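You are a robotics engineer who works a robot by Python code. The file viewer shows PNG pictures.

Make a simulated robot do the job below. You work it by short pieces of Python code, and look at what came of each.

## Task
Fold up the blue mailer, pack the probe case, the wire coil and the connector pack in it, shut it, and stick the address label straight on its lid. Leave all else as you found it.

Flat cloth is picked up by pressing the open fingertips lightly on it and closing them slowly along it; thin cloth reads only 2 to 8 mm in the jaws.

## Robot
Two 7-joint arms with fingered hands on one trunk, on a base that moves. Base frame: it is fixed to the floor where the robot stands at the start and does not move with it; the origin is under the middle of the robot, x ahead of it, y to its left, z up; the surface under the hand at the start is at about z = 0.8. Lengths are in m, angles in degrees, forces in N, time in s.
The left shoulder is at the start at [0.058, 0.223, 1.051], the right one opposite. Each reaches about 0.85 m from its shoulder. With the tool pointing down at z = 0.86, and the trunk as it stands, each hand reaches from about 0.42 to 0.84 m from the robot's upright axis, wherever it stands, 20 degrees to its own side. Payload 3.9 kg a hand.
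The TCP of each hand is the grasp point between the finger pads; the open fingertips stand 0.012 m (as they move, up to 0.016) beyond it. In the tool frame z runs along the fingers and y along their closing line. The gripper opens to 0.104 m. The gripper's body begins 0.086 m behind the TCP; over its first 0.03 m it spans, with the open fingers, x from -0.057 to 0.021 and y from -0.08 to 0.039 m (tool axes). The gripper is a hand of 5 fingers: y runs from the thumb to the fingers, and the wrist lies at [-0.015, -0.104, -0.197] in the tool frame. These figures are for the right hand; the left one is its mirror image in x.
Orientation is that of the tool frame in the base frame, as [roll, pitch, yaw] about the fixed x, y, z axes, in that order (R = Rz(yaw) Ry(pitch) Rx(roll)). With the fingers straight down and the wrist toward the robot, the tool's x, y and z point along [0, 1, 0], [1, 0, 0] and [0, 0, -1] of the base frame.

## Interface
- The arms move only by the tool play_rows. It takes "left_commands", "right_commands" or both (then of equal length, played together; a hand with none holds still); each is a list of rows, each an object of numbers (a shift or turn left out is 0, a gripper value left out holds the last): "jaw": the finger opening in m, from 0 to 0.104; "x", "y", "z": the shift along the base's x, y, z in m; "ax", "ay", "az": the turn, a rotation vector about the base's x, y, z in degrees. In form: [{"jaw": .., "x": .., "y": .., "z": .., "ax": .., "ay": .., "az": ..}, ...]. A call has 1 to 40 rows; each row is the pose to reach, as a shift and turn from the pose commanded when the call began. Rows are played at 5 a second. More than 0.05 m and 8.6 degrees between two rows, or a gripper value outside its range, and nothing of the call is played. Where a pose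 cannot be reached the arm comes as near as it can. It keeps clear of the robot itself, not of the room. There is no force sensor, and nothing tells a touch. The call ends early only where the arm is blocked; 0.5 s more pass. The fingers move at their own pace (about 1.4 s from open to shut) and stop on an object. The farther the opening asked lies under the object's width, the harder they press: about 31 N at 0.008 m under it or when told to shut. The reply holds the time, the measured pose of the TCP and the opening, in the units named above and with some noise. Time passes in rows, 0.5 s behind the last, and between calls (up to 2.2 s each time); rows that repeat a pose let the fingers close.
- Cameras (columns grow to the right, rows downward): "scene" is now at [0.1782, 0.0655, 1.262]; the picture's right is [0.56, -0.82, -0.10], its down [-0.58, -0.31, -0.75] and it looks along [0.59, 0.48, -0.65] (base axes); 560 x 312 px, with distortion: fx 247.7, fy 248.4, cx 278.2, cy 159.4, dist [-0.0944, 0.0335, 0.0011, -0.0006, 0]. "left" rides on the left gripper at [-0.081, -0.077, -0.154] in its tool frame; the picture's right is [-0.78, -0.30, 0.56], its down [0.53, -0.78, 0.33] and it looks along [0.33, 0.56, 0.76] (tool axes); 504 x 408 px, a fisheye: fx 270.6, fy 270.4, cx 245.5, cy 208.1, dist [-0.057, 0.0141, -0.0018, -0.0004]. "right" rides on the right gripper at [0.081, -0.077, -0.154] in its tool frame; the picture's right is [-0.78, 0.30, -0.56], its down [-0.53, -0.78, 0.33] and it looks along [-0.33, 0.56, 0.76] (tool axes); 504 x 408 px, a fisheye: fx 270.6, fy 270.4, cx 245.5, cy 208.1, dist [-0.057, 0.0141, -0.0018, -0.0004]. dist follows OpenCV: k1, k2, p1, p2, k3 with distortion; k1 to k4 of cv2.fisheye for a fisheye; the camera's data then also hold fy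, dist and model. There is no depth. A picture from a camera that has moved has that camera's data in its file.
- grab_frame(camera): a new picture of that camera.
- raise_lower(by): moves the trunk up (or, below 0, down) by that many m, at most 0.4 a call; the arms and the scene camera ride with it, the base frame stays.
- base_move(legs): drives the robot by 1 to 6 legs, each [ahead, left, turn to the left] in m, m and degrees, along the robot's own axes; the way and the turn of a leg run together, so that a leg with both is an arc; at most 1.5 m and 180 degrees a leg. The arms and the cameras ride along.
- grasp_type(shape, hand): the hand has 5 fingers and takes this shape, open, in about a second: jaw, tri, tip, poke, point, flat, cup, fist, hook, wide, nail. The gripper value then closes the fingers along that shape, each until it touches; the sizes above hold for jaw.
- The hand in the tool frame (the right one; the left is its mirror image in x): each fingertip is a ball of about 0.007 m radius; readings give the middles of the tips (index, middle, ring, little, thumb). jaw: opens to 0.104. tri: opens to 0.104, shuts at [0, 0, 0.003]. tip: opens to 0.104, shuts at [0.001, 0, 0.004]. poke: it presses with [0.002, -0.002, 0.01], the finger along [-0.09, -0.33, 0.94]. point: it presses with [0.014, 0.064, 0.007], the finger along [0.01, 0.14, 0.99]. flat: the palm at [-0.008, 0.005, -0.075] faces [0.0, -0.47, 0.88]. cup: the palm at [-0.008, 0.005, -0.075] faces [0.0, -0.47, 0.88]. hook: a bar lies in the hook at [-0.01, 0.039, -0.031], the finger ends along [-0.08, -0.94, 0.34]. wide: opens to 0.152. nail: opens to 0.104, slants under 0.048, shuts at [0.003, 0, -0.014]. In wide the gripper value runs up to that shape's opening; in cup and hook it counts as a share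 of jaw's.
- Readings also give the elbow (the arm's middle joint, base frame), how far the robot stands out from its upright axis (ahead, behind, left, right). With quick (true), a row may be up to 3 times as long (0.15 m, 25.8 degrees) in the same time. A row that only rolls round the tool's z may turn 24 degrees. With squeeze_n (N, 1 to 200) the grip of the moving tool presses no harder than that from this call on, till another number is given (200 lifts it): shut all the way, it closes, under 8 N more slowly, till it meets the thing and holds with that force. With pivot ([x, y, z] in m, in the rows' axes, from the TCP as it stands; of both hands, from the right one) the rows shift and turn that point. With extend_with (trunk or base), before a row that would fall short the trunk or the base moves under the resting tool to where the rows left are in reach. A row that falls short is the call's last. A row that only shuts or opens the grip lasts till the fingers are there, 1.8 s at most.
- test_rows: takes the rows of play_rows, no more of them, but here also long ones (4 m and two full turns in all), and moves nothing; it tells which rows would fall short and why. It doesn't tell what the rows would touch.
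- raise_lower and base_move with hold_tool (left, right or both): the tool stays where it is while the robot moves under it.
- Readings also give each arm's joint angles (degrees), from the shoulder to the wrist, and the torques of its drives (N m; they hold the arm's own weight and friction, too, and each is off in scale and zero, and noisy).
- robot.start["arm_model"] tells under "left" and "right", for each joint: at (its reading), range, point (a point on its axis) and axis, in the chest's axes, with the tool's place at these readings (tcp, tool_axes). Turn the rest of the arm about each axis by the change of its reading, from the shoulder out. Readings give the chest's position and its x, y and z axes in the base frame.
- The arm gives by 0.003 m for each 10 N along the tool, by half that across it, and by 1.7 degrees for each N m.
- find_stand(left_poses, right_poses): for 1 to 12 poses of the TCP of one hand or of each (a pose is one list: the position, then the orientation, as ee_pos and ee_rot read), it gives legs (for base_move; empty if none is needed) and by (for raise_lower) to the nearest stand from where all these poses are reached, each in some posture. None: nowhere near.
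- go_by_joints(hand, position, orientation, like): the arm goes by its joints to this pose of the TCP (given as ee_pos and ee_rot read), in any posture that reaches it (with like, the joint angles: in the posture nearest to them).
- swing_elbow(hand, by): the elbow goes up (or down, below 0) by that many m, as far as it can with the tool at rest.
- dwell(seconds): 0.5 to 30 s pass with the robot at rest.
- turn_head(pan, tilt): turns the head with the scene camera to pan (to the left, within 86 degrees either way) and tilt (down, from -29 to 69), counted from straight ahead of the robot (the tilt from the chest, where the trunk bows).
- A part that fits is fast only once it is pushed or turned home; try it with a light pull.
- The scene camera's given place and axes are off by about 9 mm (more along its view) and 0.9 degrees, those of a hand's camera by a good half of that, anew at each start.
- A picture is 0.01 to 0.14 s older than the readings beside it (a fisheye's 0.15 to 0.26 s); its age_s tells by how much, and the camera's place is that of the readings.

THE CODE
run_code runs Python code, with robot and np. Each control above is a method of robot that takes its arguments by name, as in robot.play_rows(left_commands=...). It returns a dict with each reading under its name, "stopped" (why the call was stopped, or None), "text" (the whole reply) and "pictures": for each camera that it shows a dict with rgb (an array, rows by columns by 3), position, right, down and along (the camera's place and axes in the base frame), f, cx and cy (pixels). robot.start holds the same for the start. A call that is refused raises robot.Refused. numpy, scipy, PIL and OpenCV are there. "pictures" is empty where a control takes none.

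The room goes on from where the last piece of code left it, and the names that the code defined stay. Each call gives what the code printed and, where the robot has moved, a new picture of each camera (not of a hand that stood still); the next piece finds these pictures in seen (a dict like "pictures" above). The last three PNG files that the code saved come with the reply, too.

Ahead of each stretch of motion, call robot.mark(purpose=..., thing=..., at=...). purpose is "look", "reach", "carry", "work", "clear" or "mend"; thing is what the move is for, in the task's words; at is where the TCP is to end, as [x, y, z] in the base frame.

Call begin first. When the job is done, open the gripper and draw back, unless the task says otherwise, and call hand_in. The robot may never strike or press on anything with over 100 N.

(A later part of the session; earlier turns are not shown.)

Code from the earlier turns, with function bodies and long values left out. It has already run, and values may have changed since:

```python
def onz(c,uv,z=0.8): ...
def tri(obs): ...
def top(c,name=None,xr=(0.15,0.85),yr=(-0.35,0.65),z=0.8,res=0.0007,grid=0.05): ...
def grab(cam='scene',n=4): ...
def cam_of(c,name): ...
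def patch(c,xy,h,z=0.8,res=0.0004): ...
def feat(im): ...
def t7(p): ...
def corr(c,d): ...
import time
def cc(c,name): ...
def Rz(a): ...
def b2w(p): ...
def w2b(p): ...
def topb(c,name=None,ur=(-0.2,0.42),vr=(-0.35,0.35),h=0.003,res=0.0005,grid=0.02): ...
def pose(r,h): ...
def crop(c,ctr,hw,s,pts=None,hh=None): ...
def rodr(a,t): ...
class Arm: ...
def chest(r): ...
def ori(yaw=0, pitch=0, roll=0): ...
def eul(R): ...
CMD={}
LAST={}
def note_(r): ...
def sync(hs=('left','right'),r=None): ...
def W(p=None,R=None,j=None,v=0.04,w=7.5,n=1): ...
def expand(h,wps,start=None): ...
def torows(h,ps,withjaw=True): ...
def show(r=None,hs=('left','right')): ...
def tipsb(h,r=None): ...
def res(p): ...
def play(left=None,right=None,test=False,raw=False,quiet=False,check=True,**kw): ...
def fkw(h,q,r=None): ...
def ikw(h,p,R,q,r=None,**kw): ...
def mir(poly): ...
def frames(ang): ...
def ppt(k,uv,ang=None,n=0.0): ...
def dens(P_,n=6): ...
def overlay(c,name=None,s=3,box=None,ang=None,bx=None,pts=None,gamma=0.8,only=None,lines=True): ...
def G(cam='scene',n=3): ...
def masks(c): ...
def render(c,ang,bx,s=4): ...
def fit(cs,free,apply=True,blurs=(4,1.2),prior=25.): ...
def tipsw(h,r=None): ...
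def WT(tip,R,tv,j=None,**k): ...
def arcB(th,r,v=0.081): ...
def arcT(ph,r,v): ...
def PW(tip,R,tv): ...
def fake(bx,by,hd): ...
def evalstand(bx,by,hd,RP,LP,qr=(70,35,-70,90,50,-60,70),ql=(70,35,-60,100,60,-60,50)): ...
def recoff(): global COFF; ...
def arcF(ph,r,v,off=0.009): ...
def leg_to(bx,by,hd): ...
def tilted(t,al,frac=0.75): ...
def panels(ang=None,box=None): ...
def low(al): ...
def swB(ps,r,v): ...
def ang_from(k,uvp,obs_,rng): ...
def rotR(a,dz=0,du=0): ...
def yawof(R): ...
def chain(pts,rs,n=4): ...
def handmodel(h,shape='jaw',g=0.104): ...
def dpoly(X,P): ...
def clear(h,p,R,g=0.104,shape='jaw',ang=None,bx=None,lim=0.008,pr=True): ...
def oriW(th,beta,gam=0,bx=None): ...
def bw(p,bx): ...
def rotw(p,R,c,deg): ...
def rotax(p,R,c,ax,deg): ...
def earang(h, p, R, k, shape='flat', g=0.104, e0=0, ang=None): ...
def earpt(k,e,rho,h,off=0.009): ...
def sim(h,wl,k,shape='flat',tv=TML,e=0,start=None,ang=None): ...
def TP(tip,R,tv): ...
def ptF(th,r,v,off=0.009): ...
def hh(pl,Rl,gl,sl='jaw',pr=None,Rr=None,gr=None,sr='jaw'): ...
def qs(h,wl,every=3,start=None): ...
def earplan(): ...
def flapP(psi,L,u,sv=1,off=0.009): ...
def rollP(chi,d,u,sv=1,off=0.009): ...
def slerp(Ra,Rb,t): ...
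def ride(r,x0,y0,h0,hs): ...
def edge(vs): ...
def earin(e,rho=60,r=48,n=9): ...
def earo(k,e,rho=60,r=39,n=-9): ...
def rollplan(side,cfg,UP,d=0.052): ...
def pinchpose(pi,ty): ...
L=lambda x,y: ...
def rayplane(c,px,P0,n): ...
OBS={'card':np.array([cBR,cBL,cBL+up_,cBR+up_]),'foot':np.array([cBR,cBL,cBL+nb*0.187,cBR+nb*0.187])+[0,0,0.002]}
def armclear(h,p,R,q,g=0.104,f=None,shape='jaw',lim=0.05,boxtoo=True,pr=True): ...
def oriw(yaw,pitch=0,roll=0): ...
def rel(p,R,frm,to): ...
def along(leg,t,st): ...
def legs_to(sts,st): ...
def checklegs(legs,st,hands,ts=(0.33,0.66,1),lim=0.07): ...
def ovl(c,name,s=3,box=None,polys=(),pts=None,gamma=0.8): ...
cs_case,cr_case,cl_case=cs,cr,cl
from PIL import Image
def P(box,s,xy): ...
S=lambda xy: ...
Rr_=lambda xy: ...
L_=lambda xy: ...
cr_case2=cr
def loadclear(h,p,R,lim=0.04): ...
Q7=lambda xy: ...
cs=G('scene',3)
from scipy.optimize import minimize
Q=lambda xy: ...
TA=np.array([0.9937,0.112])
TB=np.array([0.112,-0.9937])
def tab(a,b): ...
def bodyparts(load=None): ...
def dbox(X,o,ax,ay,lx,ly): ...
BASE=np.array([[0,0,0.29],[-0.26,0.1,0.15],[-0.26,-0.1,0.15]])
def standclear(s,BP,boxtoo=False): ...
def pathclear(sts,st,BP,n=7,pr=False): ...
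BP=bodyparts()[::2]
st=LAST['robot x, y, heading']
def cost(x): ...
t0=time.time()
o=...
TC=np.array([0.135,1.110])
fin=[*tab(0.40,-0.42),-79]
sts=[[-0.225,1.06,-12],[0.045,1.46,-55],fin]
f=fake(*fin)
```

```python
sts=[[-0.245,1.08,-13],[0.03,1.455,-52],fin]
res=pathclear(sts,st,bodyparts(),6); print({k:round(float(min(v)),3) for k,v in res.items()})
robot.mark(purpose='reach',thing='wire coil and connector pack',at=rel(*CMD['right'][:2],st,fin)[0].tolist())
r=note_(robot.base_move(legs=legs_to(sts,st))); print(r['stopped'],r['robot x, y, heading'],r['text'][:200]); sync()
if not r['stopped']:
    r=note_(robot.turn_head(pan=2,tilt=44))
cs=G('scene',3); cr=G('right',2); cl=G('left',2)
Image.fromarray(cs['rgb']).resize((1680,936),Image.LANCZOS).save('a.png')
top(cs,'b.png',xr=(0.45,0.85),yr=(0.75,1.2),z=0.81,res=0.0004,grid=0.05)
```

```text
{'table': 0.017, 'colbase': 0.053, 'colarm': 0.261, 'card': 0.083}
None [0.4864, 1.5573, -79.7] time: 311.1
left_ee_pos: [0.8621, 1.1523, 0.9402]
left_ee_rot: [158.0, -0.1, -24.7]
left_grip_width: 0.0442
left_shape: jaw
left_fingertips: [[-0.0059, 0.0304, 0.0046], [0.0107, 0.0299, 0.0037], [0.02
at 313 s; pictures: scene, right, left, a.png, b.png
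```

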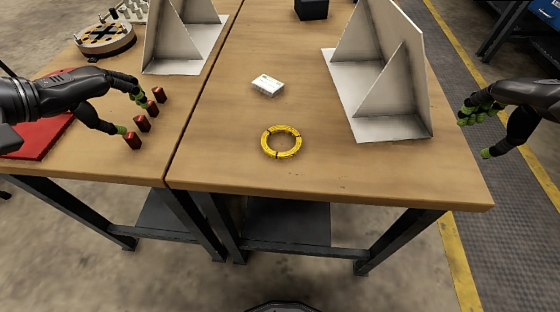

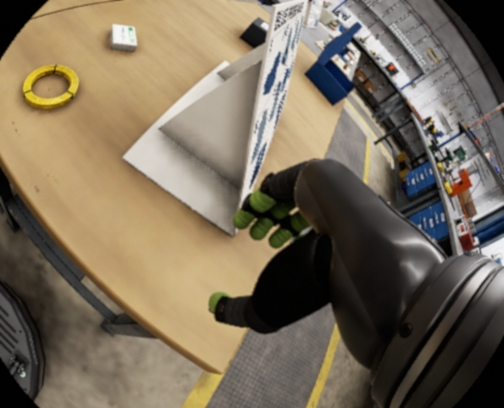

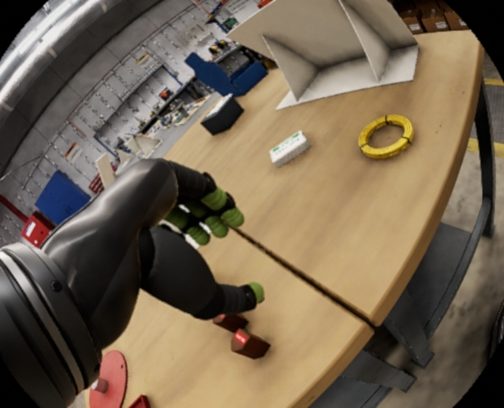

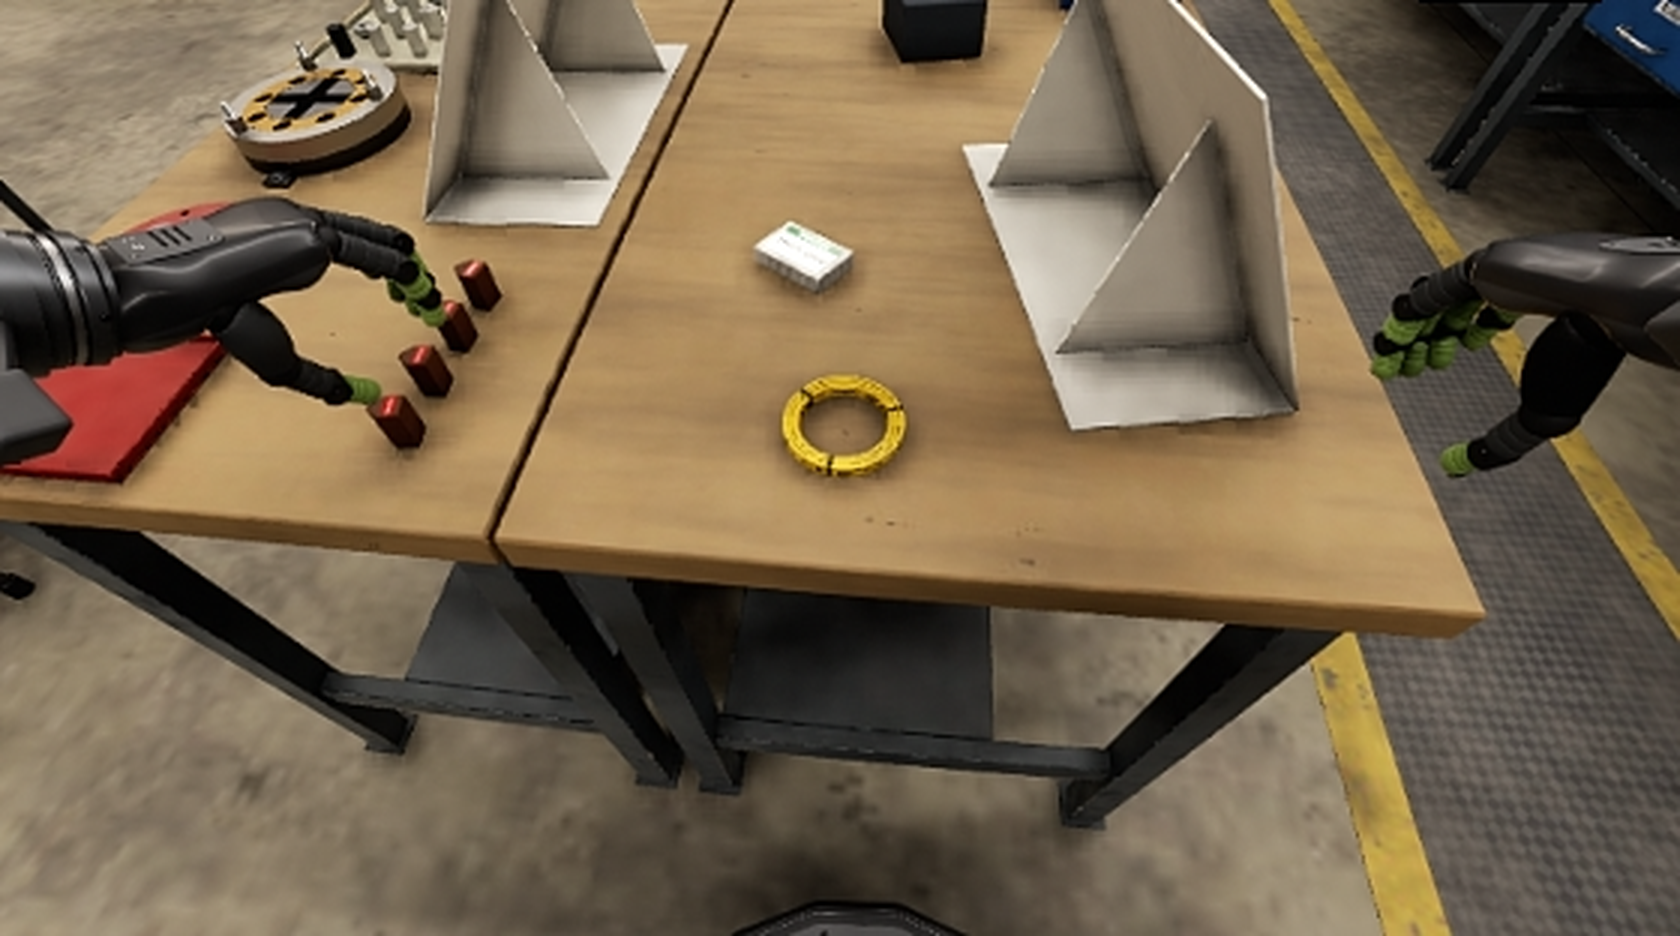

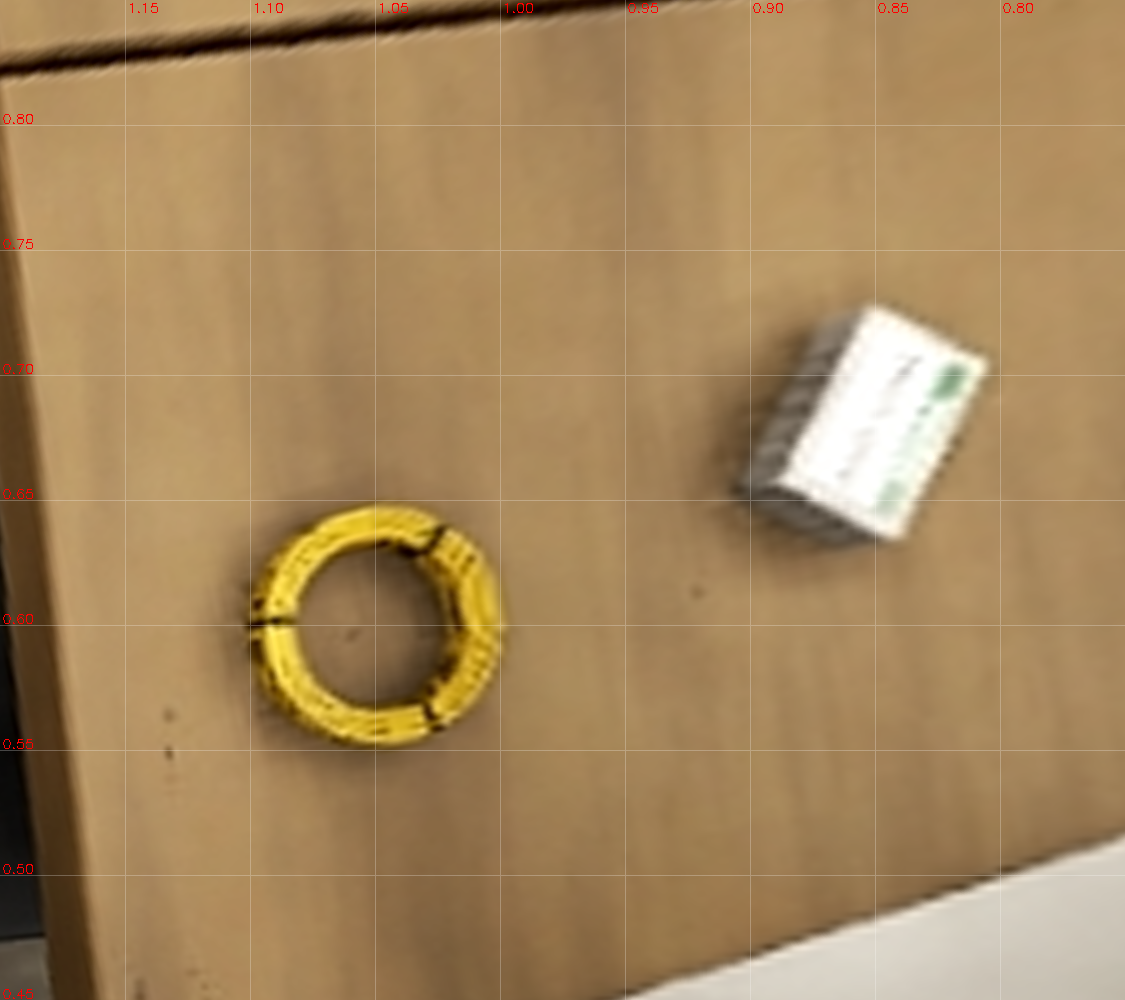

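```python
def crop(c,box,s,g=1.0):
    im=Image.fromarray((255*(c['rgb']/255.)**g).astype(np.uint8)).crop(box); return im.resize((im.width*s,im.height*s),Image.BICUBIC)
cs=G('scene',4); cr=G('right',4); cl=G('left',4)
crop(cs,(240,65,320,170),12).save('a.png'); crop(cr,(15,15,145,120),11).save('b.png'); crop(cl,(260,105,420,175),10).save('c.png')
```

```text
at 313 s; pictures: a.png, b.png, c.png
```

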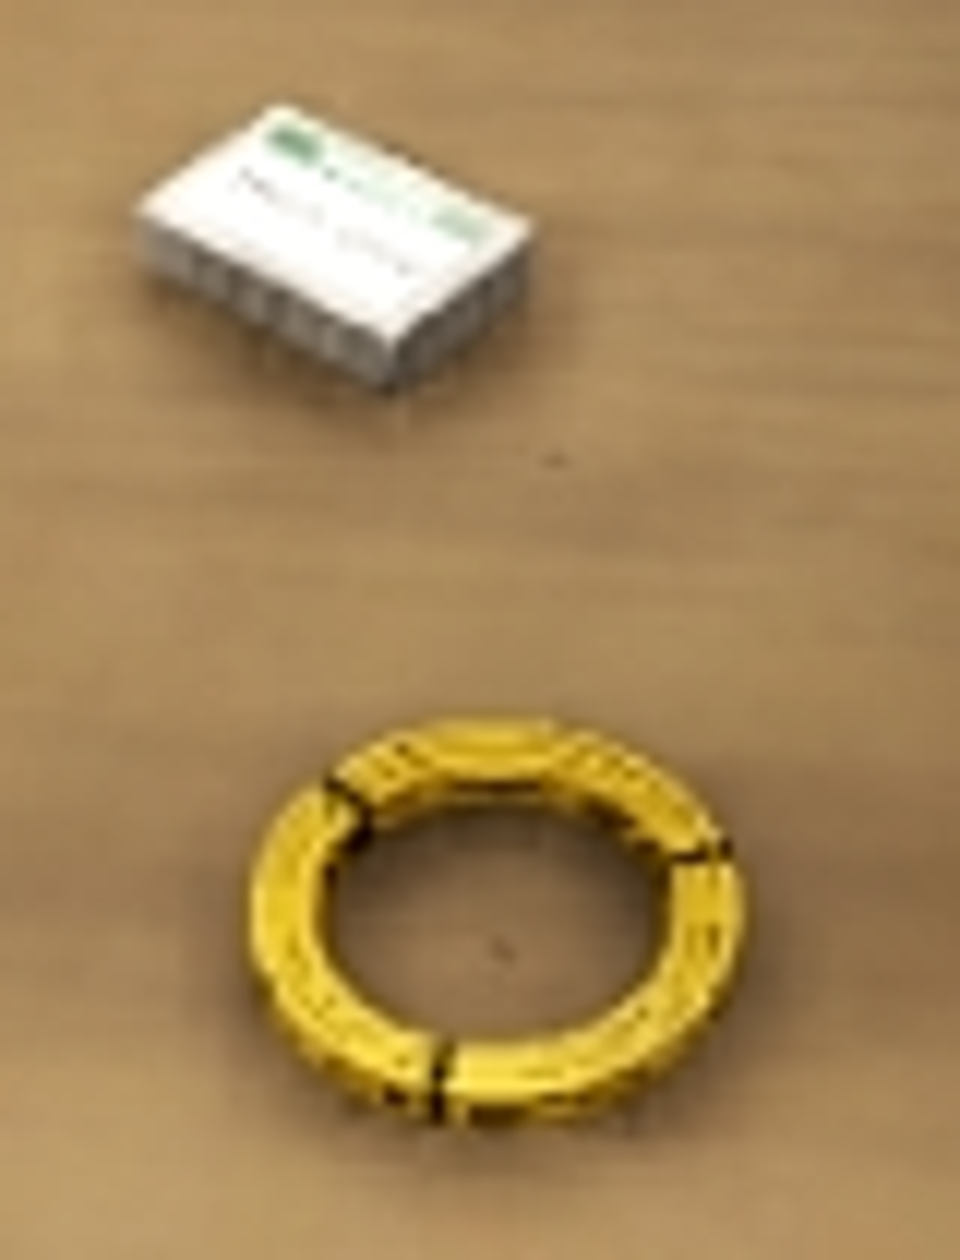

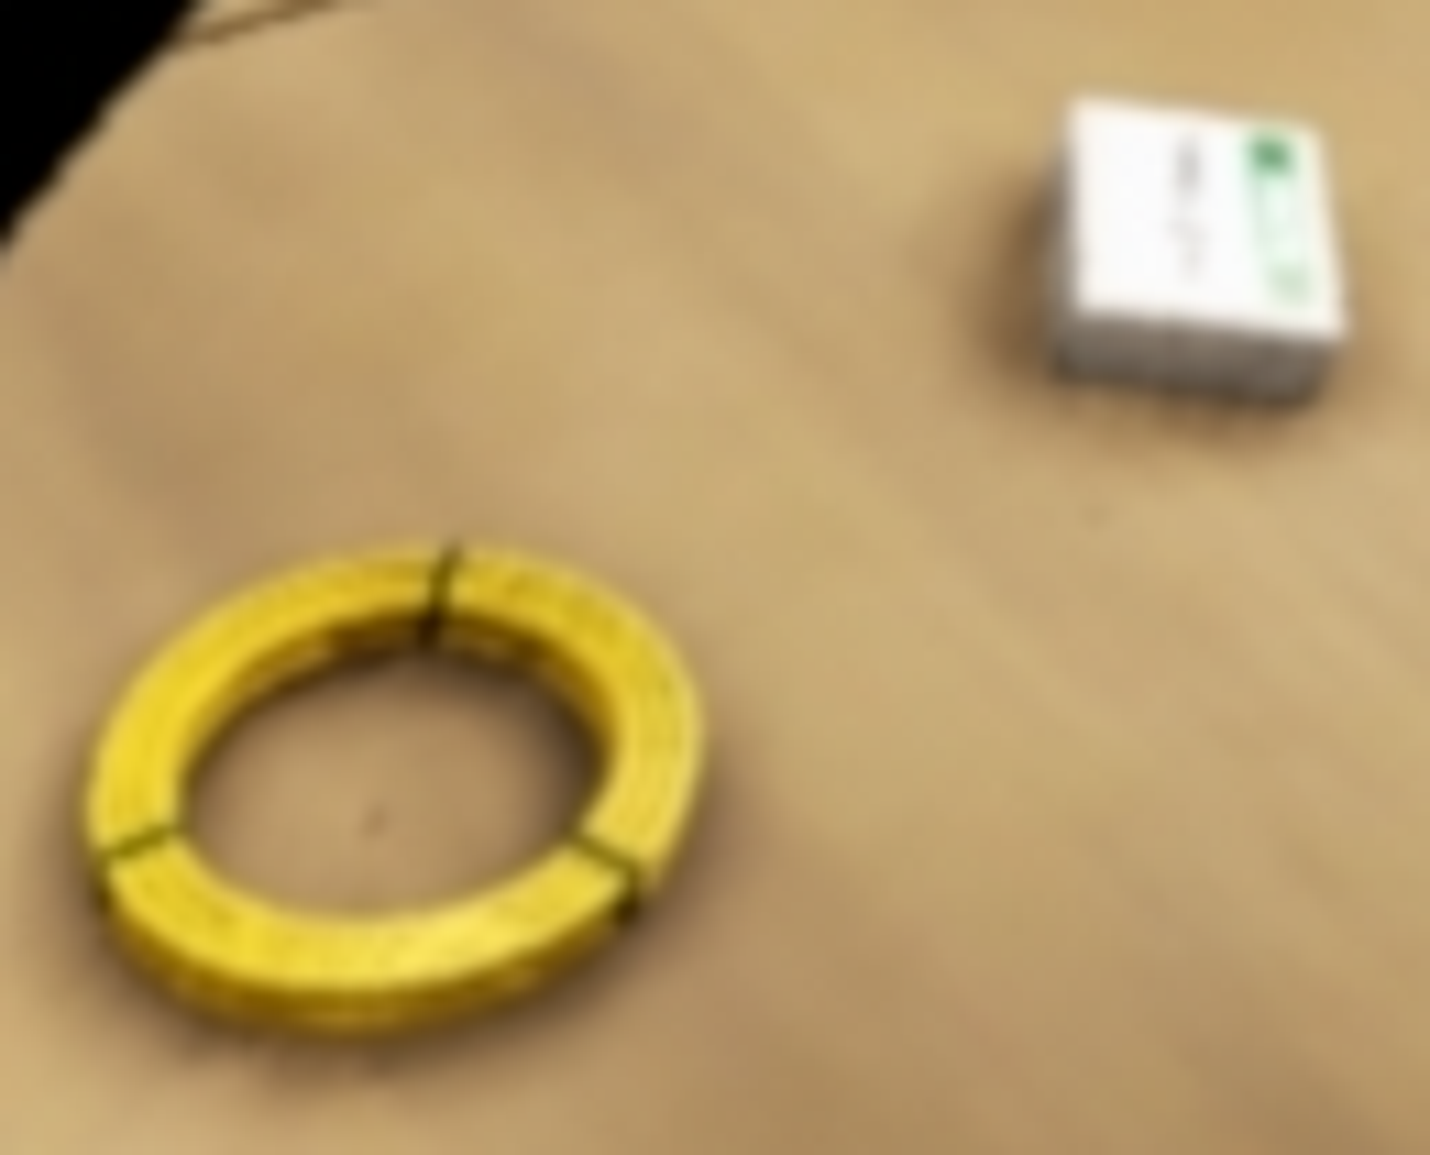

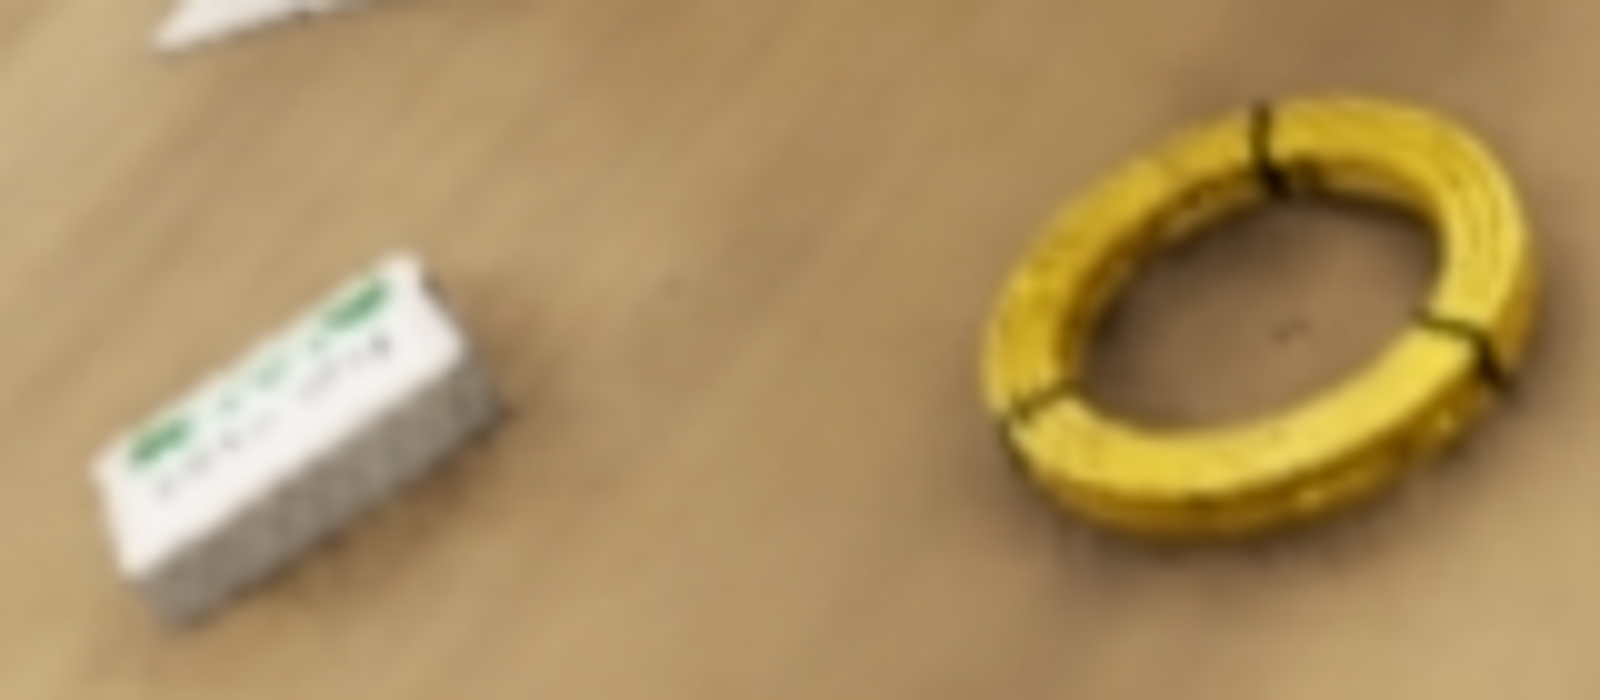

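```python
A=lambda xy:(cs,P((240,65),12,xy)); B_=lambda xy:(cr,P((15,15),11,xy)); C_=lambda xy:(cl,P((260,105),10,xy))
T={'speck1':[A((503,950)),B_((375,820)),C_((1290,332))],'speck2':[A((555,460)),B_((1097,512)),C_((672,290))],
'tieN':[A((440,1068)),B_((140,843)),C_((1452,328))],'tieL':[A((345,797)),B_((443,577)),C_((1045,405))],'tieR':[A((703,852)),B_((608,858)),C_((1262,130))],
'p1':[A((132,212)),B_((1068,95)),C_((130,580))],'p2':[A((278,100)),B_((1318,125)),C_((92,465))],'p3':[A((538,222)),B_((1348,338)),C_((410,250))],'p4':[A((392,338)),B_((1078,312)),C_((468,350))],'p4b':[A((388,392)),B_((1055,375)),C_((505,412))]}
TR={}
for k,o in T.items():
    X,e=tri(o); TR[k]=X; print(k,X.round(4),np.round(e,4))
print('coil',np.mean([TR[k] for k in ('tieN','tieL','tieR')],0).round(4)); pc=np.mean([TR[k] for k in ('p1','p2','p3','p4')],0); print('pack',pc.round(4))
d1=(TR['p1']-TR['p4']+TR['p2']-TR['p3'])/2; d2=(TR['p2']-TR['p1']+TR['p3']-TR['p4'])/2
print(np.linalg.norm(d1),np.degrees(np.arctan2(d1[1],d1[0])),np.linalg.norm(d2),np.degrees(np.arctan2(d2[1],d2[0])))
for c_,nm in ((0,'scene'),(1,'right'),(2,'left')):
    print(nm,'coil',np.mean([onz(*T[k][c_],0.812)[0] for k in ('tieN','tieL','tieR')],0).round(4),'pack',np.mean([onz(*T[k][c_],0.818)[0] for k in ('p1','p2','p3','p4')],0).round(4),'speck',onz(*T['speck1'][c_],0.8).round(4))
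```

```text
speck1 [0.5985 1.0507 0.799 ] [0.0008 0.0004 0.0007]
speck2 [0.6159 0.909  0.7992] [0.0005 0.0005 0.0006]
tieN [0.6018 1.0893 0.8102] [0.0004 0.0003 0.0007]
tieL [0.6344 1.0274 0.8098] [0.0007 0.0003 0.001 ]
tieR [0.5635 1.0283 0.81  ] [0.0013 0.0006 0.0009]
p1 [0.7256 0.8631 0.8171] [0.0003 0.0004 0.0005]
p2 [0.7033 0.814  0.8168] [0.0008 0.0005 0.0008]
p3 [0.6314 0.8511 0.8167] [0.0019 0.0007 0.0013]
p4 [0.6546 0.8973 0.8163] [0.0016 0.001  0.0006]
p4b [0.6559 0.8964 0.8007] [0.0012 0.0005 0.0007]
coil [0.5999 1.0483 0.81  ]
pack [0.6787 0.8564 0.8167]
0.0798318722630428 -26.540206354800272 0.052860128762114114 -115.56102022255058
scene coil [0.5995 1.049  0.812 ] pack [0.6784 0.8563 0.818 ] speck [[0.5979 1.0507 0.8   ]]
right coil [0.5982 1.0493 0.812 ] pack [0.677  0.8583 0.818 ] speck [[0.5979 1.0513 0.8   ]]
left coil [0.6024 1.0517 0.812 ] pack [0.68   0.8606 0.818 ] speck [[0.6002 1.0527 0.8   ]]
at 313 s; pictures: none, as the robot has not moved
```

```python
KC=np.array([0.5999,1.0483,0.8]); PC=np.array([0.6787,0.8564,0.8])
Rk=oriw(-30,0,-5); pk=KC+[0,0,0.0115]+Rk@[0.002,0,0]*[1,1,0]
Rq=oriw(-116,0,0); pq=PC+[0,0,0.0130]+Rq@[-0.008,0,0]*[1,1,0]
wr=[W([0.40,1.125,0.945],oriw(-55,5,-2),0.075,n=4),W([0.55,1.075,0.90],oriw(-35,1,-5),0.104,n=4),W(pk+[0,0,0.032],Rk,n=3)]
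wl_=[W([0.76,1.0,0.92],oriw(-116,8,0),0.06,n=5),W(pq+[0.01,0.02,0.065],Rq,0.074,n=4),W(pq+[0,0,0.035],n=2)]
er=expand('right',wr); el=expand('left',wl_); print(len(er),len(el))
qr=np.array(LAST['right_joint angles']); ql=np.array(LAST['left_joint angles'])
for i in range(max(len(er),len(el))):
    a=er[min(i,len(er)-1)]; b=el[min(i,len(el)-1)]
    qr=armclear('right',a[0],a[1],qr,a[2],pr=(i%2==0),lim=0.09); ql=armclear('left',b[0],b[1],ql,b[2],pr=(i%4==0),lim=0.09)
print(hh(pq,Rq,0.074,'jaw',pk,Rk,0.104))
_=play(left=wl_+[W(pq)],right=wr+[W(pk)],test=True)
print('coil in box')
for yaw in (50,70,90):
    for u in (0.015,0.025):
        print(yaw,u,end=' '); clear('right',b2w([u,-0.045,0.024]),ori(yaw,0,-5),0.104,lim=0.008)
print('pack in box')
for u in (0.02,0.026):
    for pit in (0,5):
        print(u,pit,end=' '); clear('left',b2w([u,0.047,0.02]),ori(0,pit,0),0.06,lim=0.008)
```

```text
12 11
right [ 81.  78. -49. 135.  76. -79.  42.] e0.000 elbow [-0.02  1.33  1.03] {'index': ('card', 0.066), 'middle': ('card', 0.066), 'ring': ('card', 0.07), 'little': ('card', 0.081)}
left [ 53.  76. -31. 119.  86. -51.   3.] e0.000 elbow [1.04 1.53 1.  ] {}
right [ 97.  68. -66. 137.  74. -79.  49.] e0.000 elbow [0.01 1.27 1.05] {'index': ('card', 0.077), 'middle': ('card', 0.066), 'ring': ('card', 0.056), 'little': ('card', 0.049), 'palm': ('card', 0.078)}
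right [102.  56. -75. 134.  70. -77.  51.] e0.000 elbow [0.06 1.22 1.06] {'ring': ('card', 0.077), 'little': ('card', 0.062), 'palm': ('card', 0.065)}
left [ 85.  47. -61.  96.  76. -65.  10.] e0.000 elbow [0.98 1.36 1.  ] {}
right [100.  45. -78. 125.  68. -74.  45.] e0.000 elbow [0.11 1.18 1.05] {'palm': ('card', 0.083)}
right [ 98.  34. -80. 113.  68. -71.  36.] e0.000 elbow [0.16 1.16 1.04] {'fore': ('card', 0.09)}
left [ 91.  16. -67.  54.  73. -65.  -2.] e0.000 elbow [0.84 1.25 1.02] {}
right [ 92.  28. -80. 106.  64. -68.  30.] e0.000 elbow [0.2  1.15 1.01] {'fore': ('card', 0.07)}
0.057
13 rows: every row is in reach
left fingertips at the last pose, as now bent (base frame): [[0.653, 0.834, 0.81], [0.668, 0.826, 0.81], [0.683, 0.819, 0.814], [0.695, 0.811, 0.826], [0.685, 0.886, 0.811]]
right fingertips at the last pose, as now bent (base frame): [[0.631, 1.038, 0.808], [0.622, 1.023, 0.809], [0.615, 1.008, 0.815], [0.609, 0.997, 0.828], [0.571, 1.065, 0.809]]
coil in box
50 0.015    ring-B:0 ring-lid:6 little-B:-9 little-lid:-6
50 0.025    middle-B:2 ring-B:-9 ring-lid:-3 little-B:-4 little-lid:-7
70 0.015    little-B:3 little-lid:6
70 0.025    ring-B:4 little-B:-7 little-lid:-4
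90 0.015    
90 0.025    
pack in box
0.02 0    index-base:7 index-B:7 middle-base:6 middle-B:7 ring-B:7
0.02 5    thumb-base:5 thumb-table:8
0.026 0    index-base:7 index-B:1 middle-base:6 middle-B:1 ring-B:1 little-B:2 little-lid:4
0.026 5    index-B:5 middle-B:5 ring-B:5 little-B:7 little-lid:7 thumb-base:5 thumb-table:8
at 313 s; pictures: scene
```

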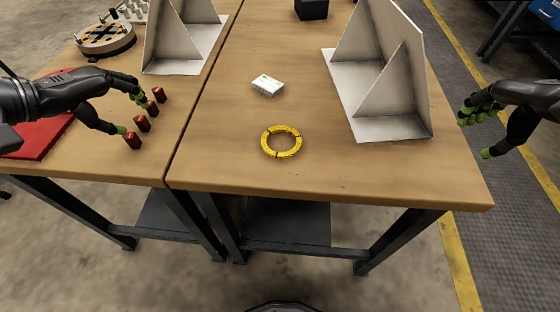

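```python
robot.mark(purpose='reach',thing='wire coil and connector pack',at=pk.tolist())
r=play(left=wl_,right=wr)
cs=G('scene',2); cr=G('right',2); cl=G('left',2)
th=np.linspace(0,2*np.pi,25)
ring=lambda c,r_,z:np.c_[c[0]+r_*np.cos(th),c[1]+r_*np.sin(th),np.full(25,z)]
packp=[np.array([TR[k] for k in ('p1','p2','p3','p4')])+[0,0,0.0008]]
polys=[ring(KC,0.048,0.811),ring(KC,0.0335,0.811)]+packp
ovl(cr,'a.png',3,None,polys); ovl(cl,'b.png',3,None,polys); ovl(cs,'c.png',7,(190,40,400,180),polys)
print(tipsw('right').round(4),(np.linalg.norm(tipsw('right')[:,:2]-KC[:2],axis=1)-0.055).round(4)); print(tipsw('left').round(4))
```

```text
rows 12 t 316.3
left box [312.8 792.6  48.9] err mm [-0.6 -3.   0.9] deg [-0.  -0.4  0. ] w 0.0763 q [88.0, 9.6, -59.2, 45.2, 65.3, -64.7, -7.5] tq [20.9, -0.31, 4.97, 2.88, 0.09, 0.85, -0.1]
right box [244.1 984.8  44. ] err mm [-2.3 -2.3  0.5] deg [-0.1  0.1 -0. ] w 0.0984 q [73.7, 19.7, -59.5, 102.1, 51.7, -80.7, 17.7] tq [15.85, -1.06, 5.05, 3.32, -0.34, 1.01, 0.13]
[[0.651  1.0241 0.8401]
 [0.6441 1.008  0.8409]
 [0.6361 0.9929 0.8464]
 [0.6253 0.9858 0.8639]
 [0.5471 1.0773 0.8426]] [0.0016 0.0049 0.0112 0.0125 0.0052]
[[0.6459 0.8202 0.8445]
 [0.6618 0.812  0.8443]
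 [0.6764 0.8052 0.8494]
 [0.6897 0.8001 0.8614]
 [0.6903 0.8977 0.846 ]]
at 316 s; pictures: scene, right, left, a.png, b.png, c.png
```

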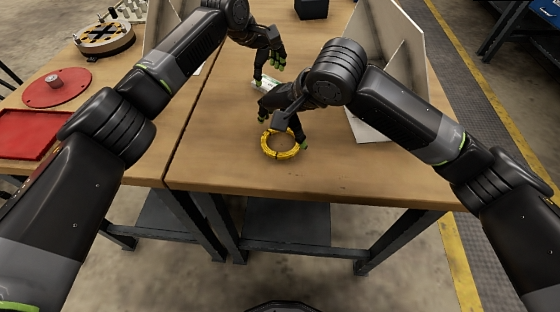

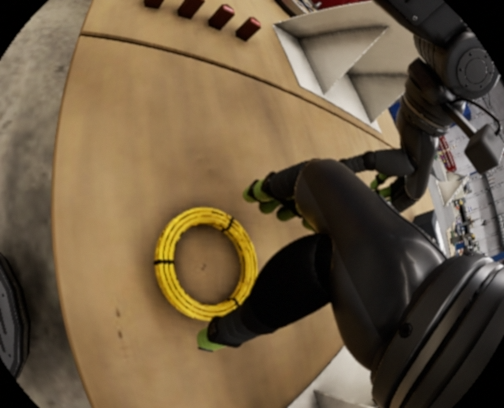

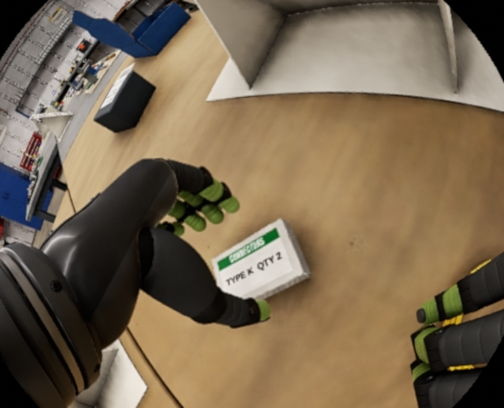

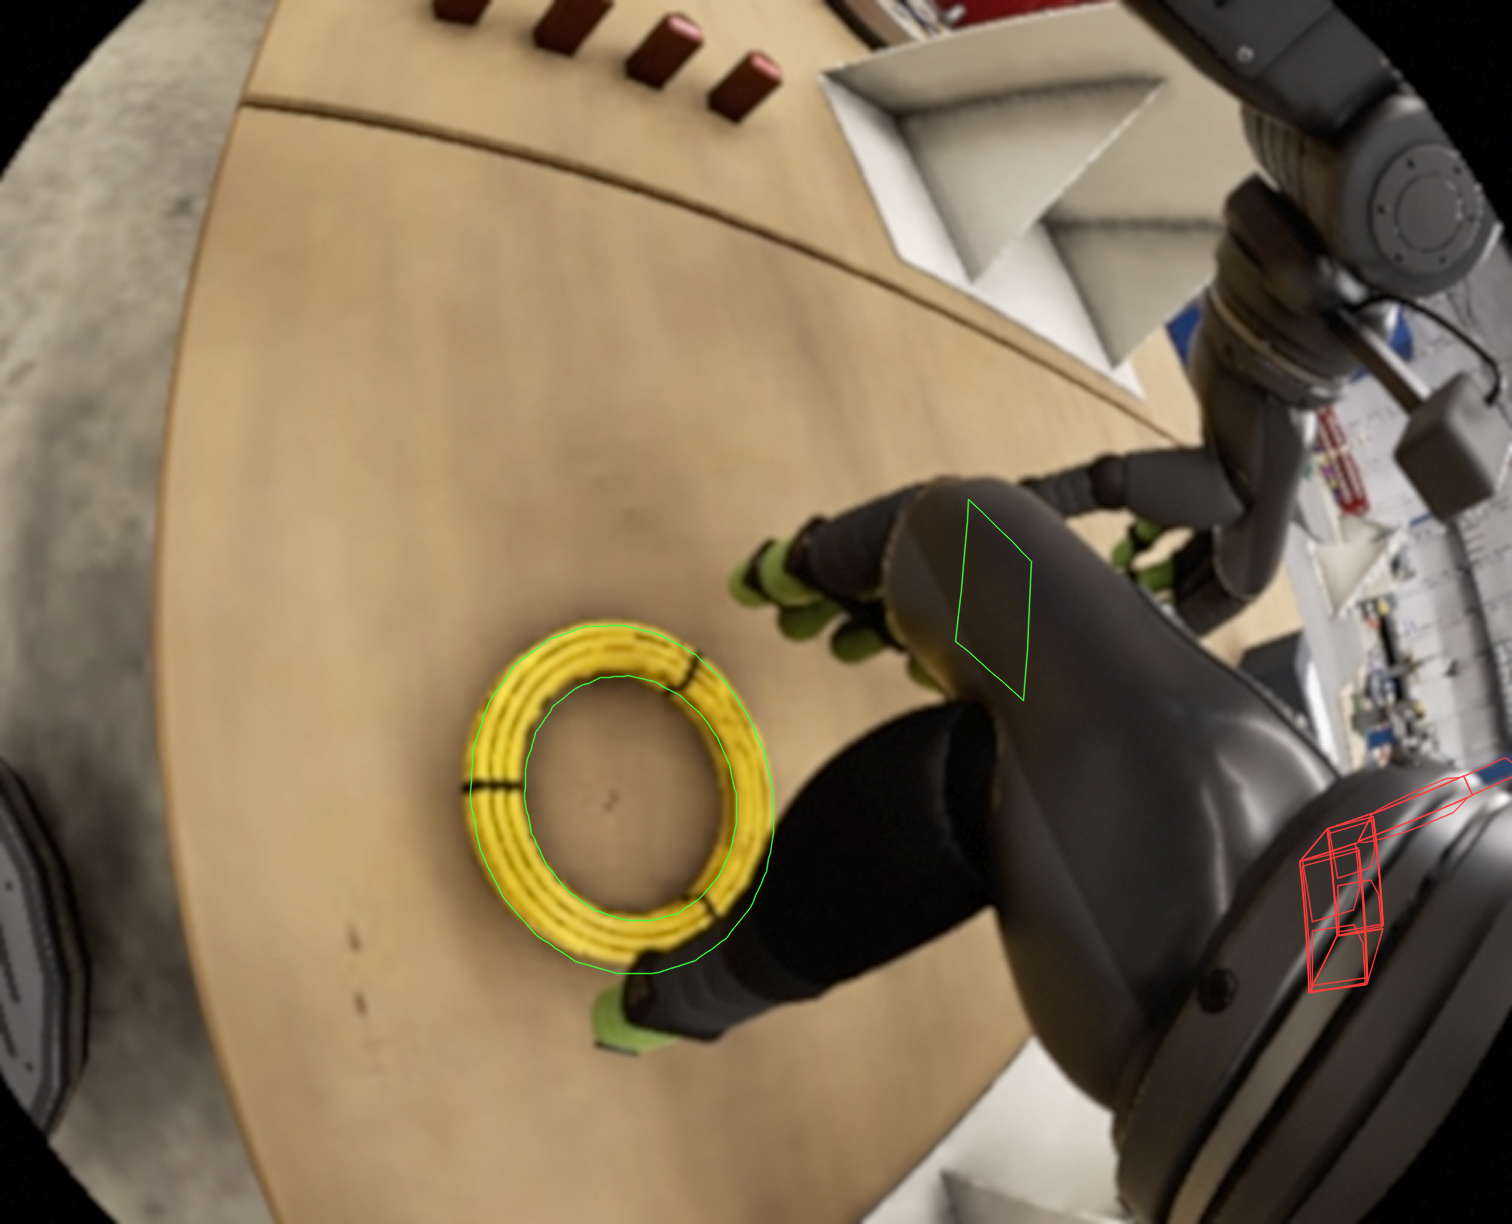

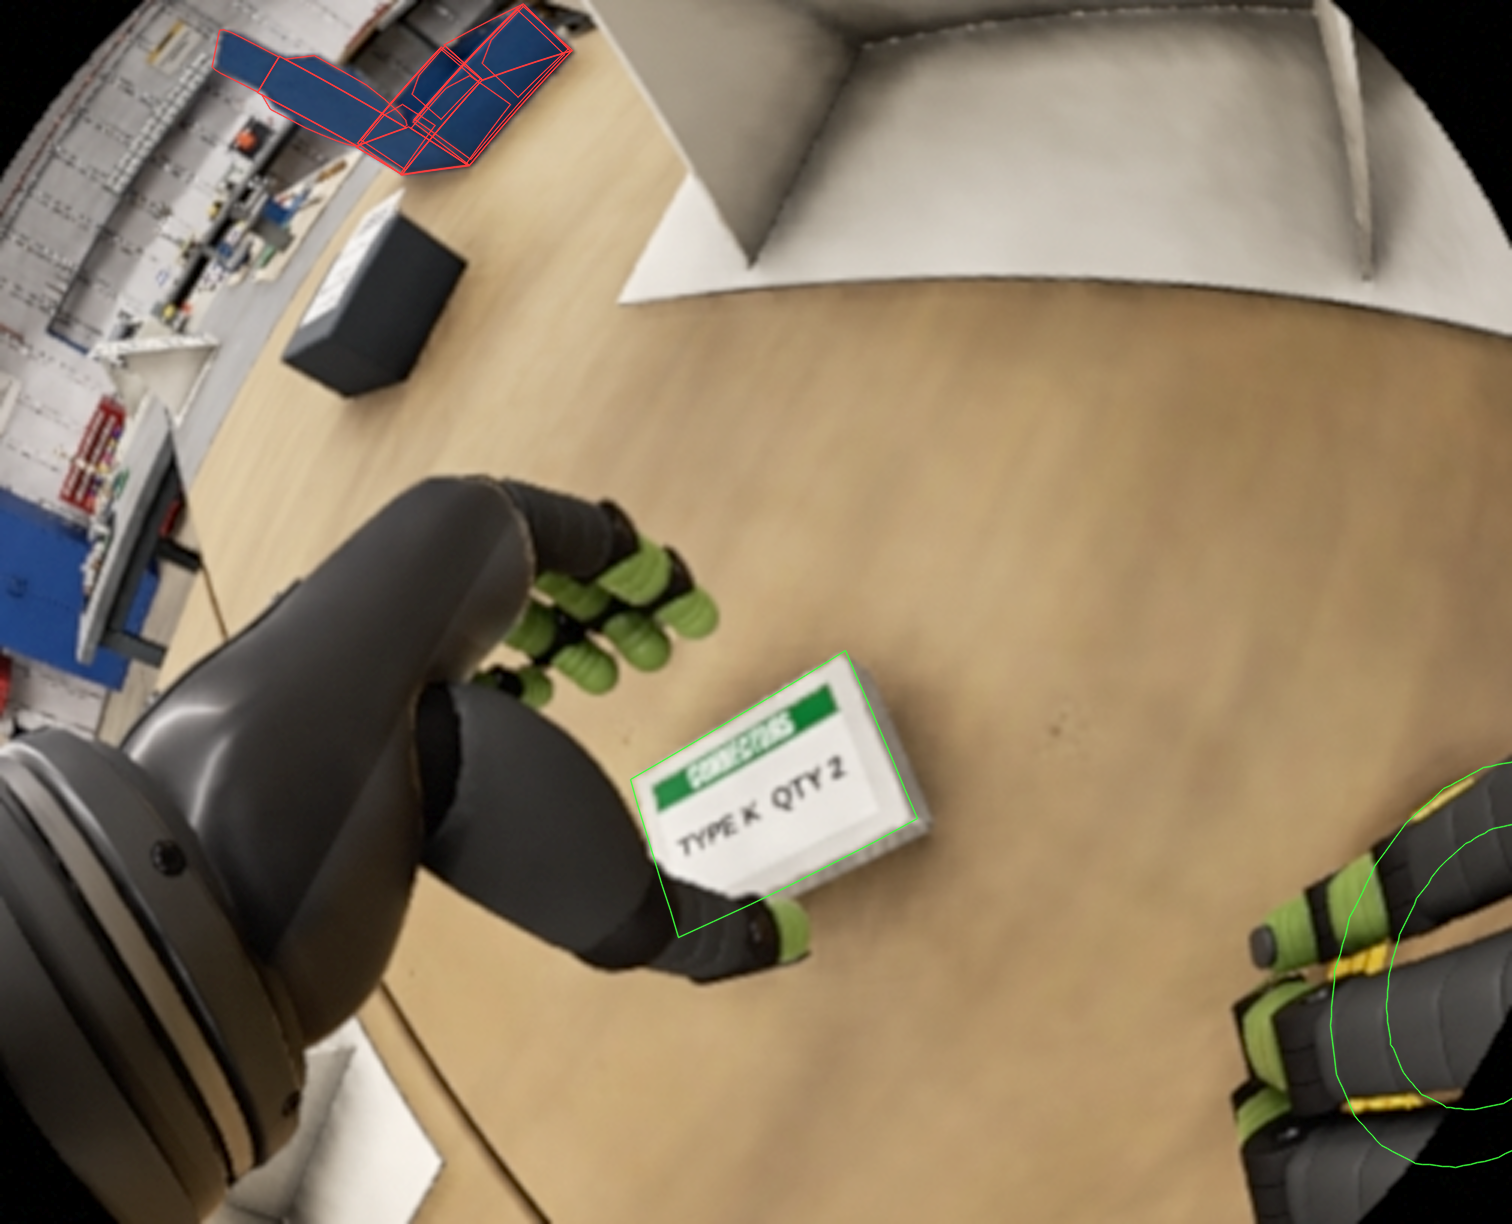

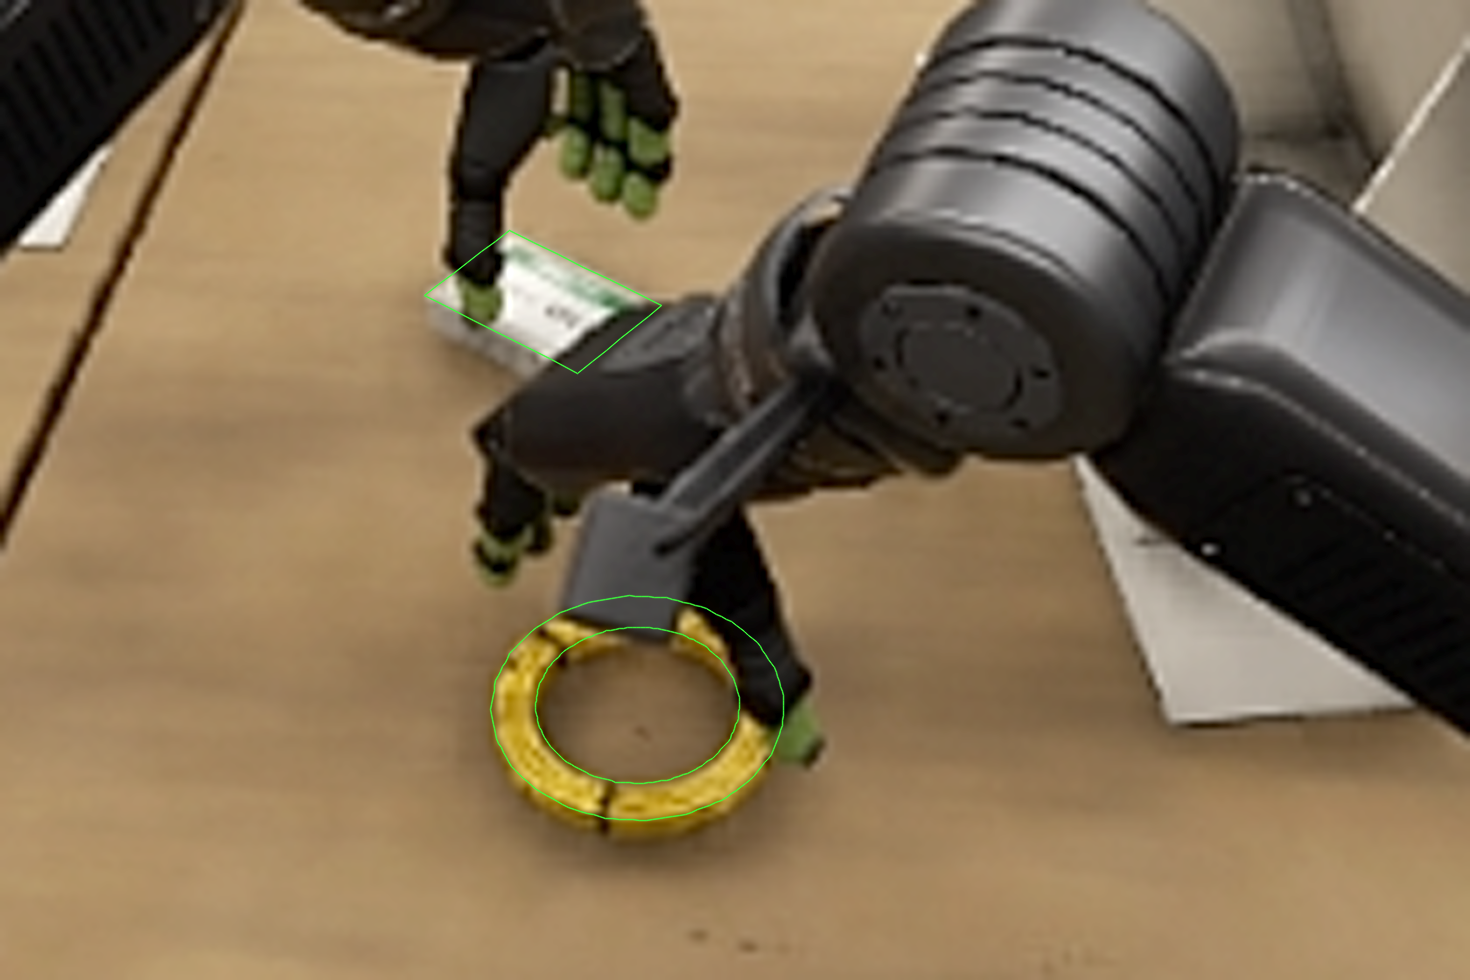

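```python
Rk=oriw(-30,1.2,-4); pk2=pk+Rk@[0.001,0.0025,0]*[1,1,0]; pk2[2]=0.8098
pq2=pq+Rq@[0,-0.002,0]*[1,1,0]; pq2[2]=0.8125
robot.mark(purpose='reach',thing='wire coil and connector pack',at=pk2.tolist())
r=play(right=[W(pk2+[0,0,0.019],Rk),W(pk2+[0,0,0.008]),W(pk2,v=0.004),W(pk2),W(j=0.084)],left=[W(pq2+[0,0,0.02]),W(pq2+[0,0,0.008]),W(pq2,v=0.004),W(pq2,j=0.068),W(j=0.04)],squeeze_n=14)
cs=G('scene',2); cr=G('right',2); cl=G('left',2)
ovl(cr,'a.png',3,None,polys); ovl(cl,'b.png',3,None,polys); ovl(cs,'c.png',7,(190,40,400,180),polys)
print(tipsw('right').round(4),(np.linalg.norm(tipsw('right')[:,:2]-KC[:2],axis=1)-0.055).round(4)); print(tipsw('left').round(4))
```

```text
rows 6 t 319.4
left box [313.8 794.7  12.4] err mm [-0.4 -2.7 -0.1] deg [-0.  -0.4  0. ] w 0.0468 q [84.5, 9.8, -59.4, 45.3, 64.1, -61.6, -8.1] tq [20.13, 0.07, 4.45, 3.97, 0.08, 0.73, -0.06]
right box [248.3 986.3  11.5] err mm [-0.9 -0.3  1.7] deg [ 0.2  0.2 -0. ] w 0.0868 q [70.6, 20.5, -61.5, 101.2, 49.7, -75.7, 17.6] tq [15.0, -0.38, 4.55, 3.14, -0.17, 0.79, 0.16]
[[0.6509 1.0282 0.8088]
 [0.6426 1.0131 0.8088]
 [0.6299 1.0015 0.8139]
 [0.6238 0.989  0.8304]
 [0.5596 1.0736 0.8075]] [-0.0002  0.0003  0.0006  0.009  -0.0074]
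[[0.654  0.8342 0.8073]
 [0.6686 0.8275 0.8094]
 [0.6827 0.8198 0.8123]
 [0.6982 0.8151 0.8249]
 [0.6856 0.8887 0.8098]]
at 319 s; pictures: scene, right, left, a.png, b.png, c.png
```

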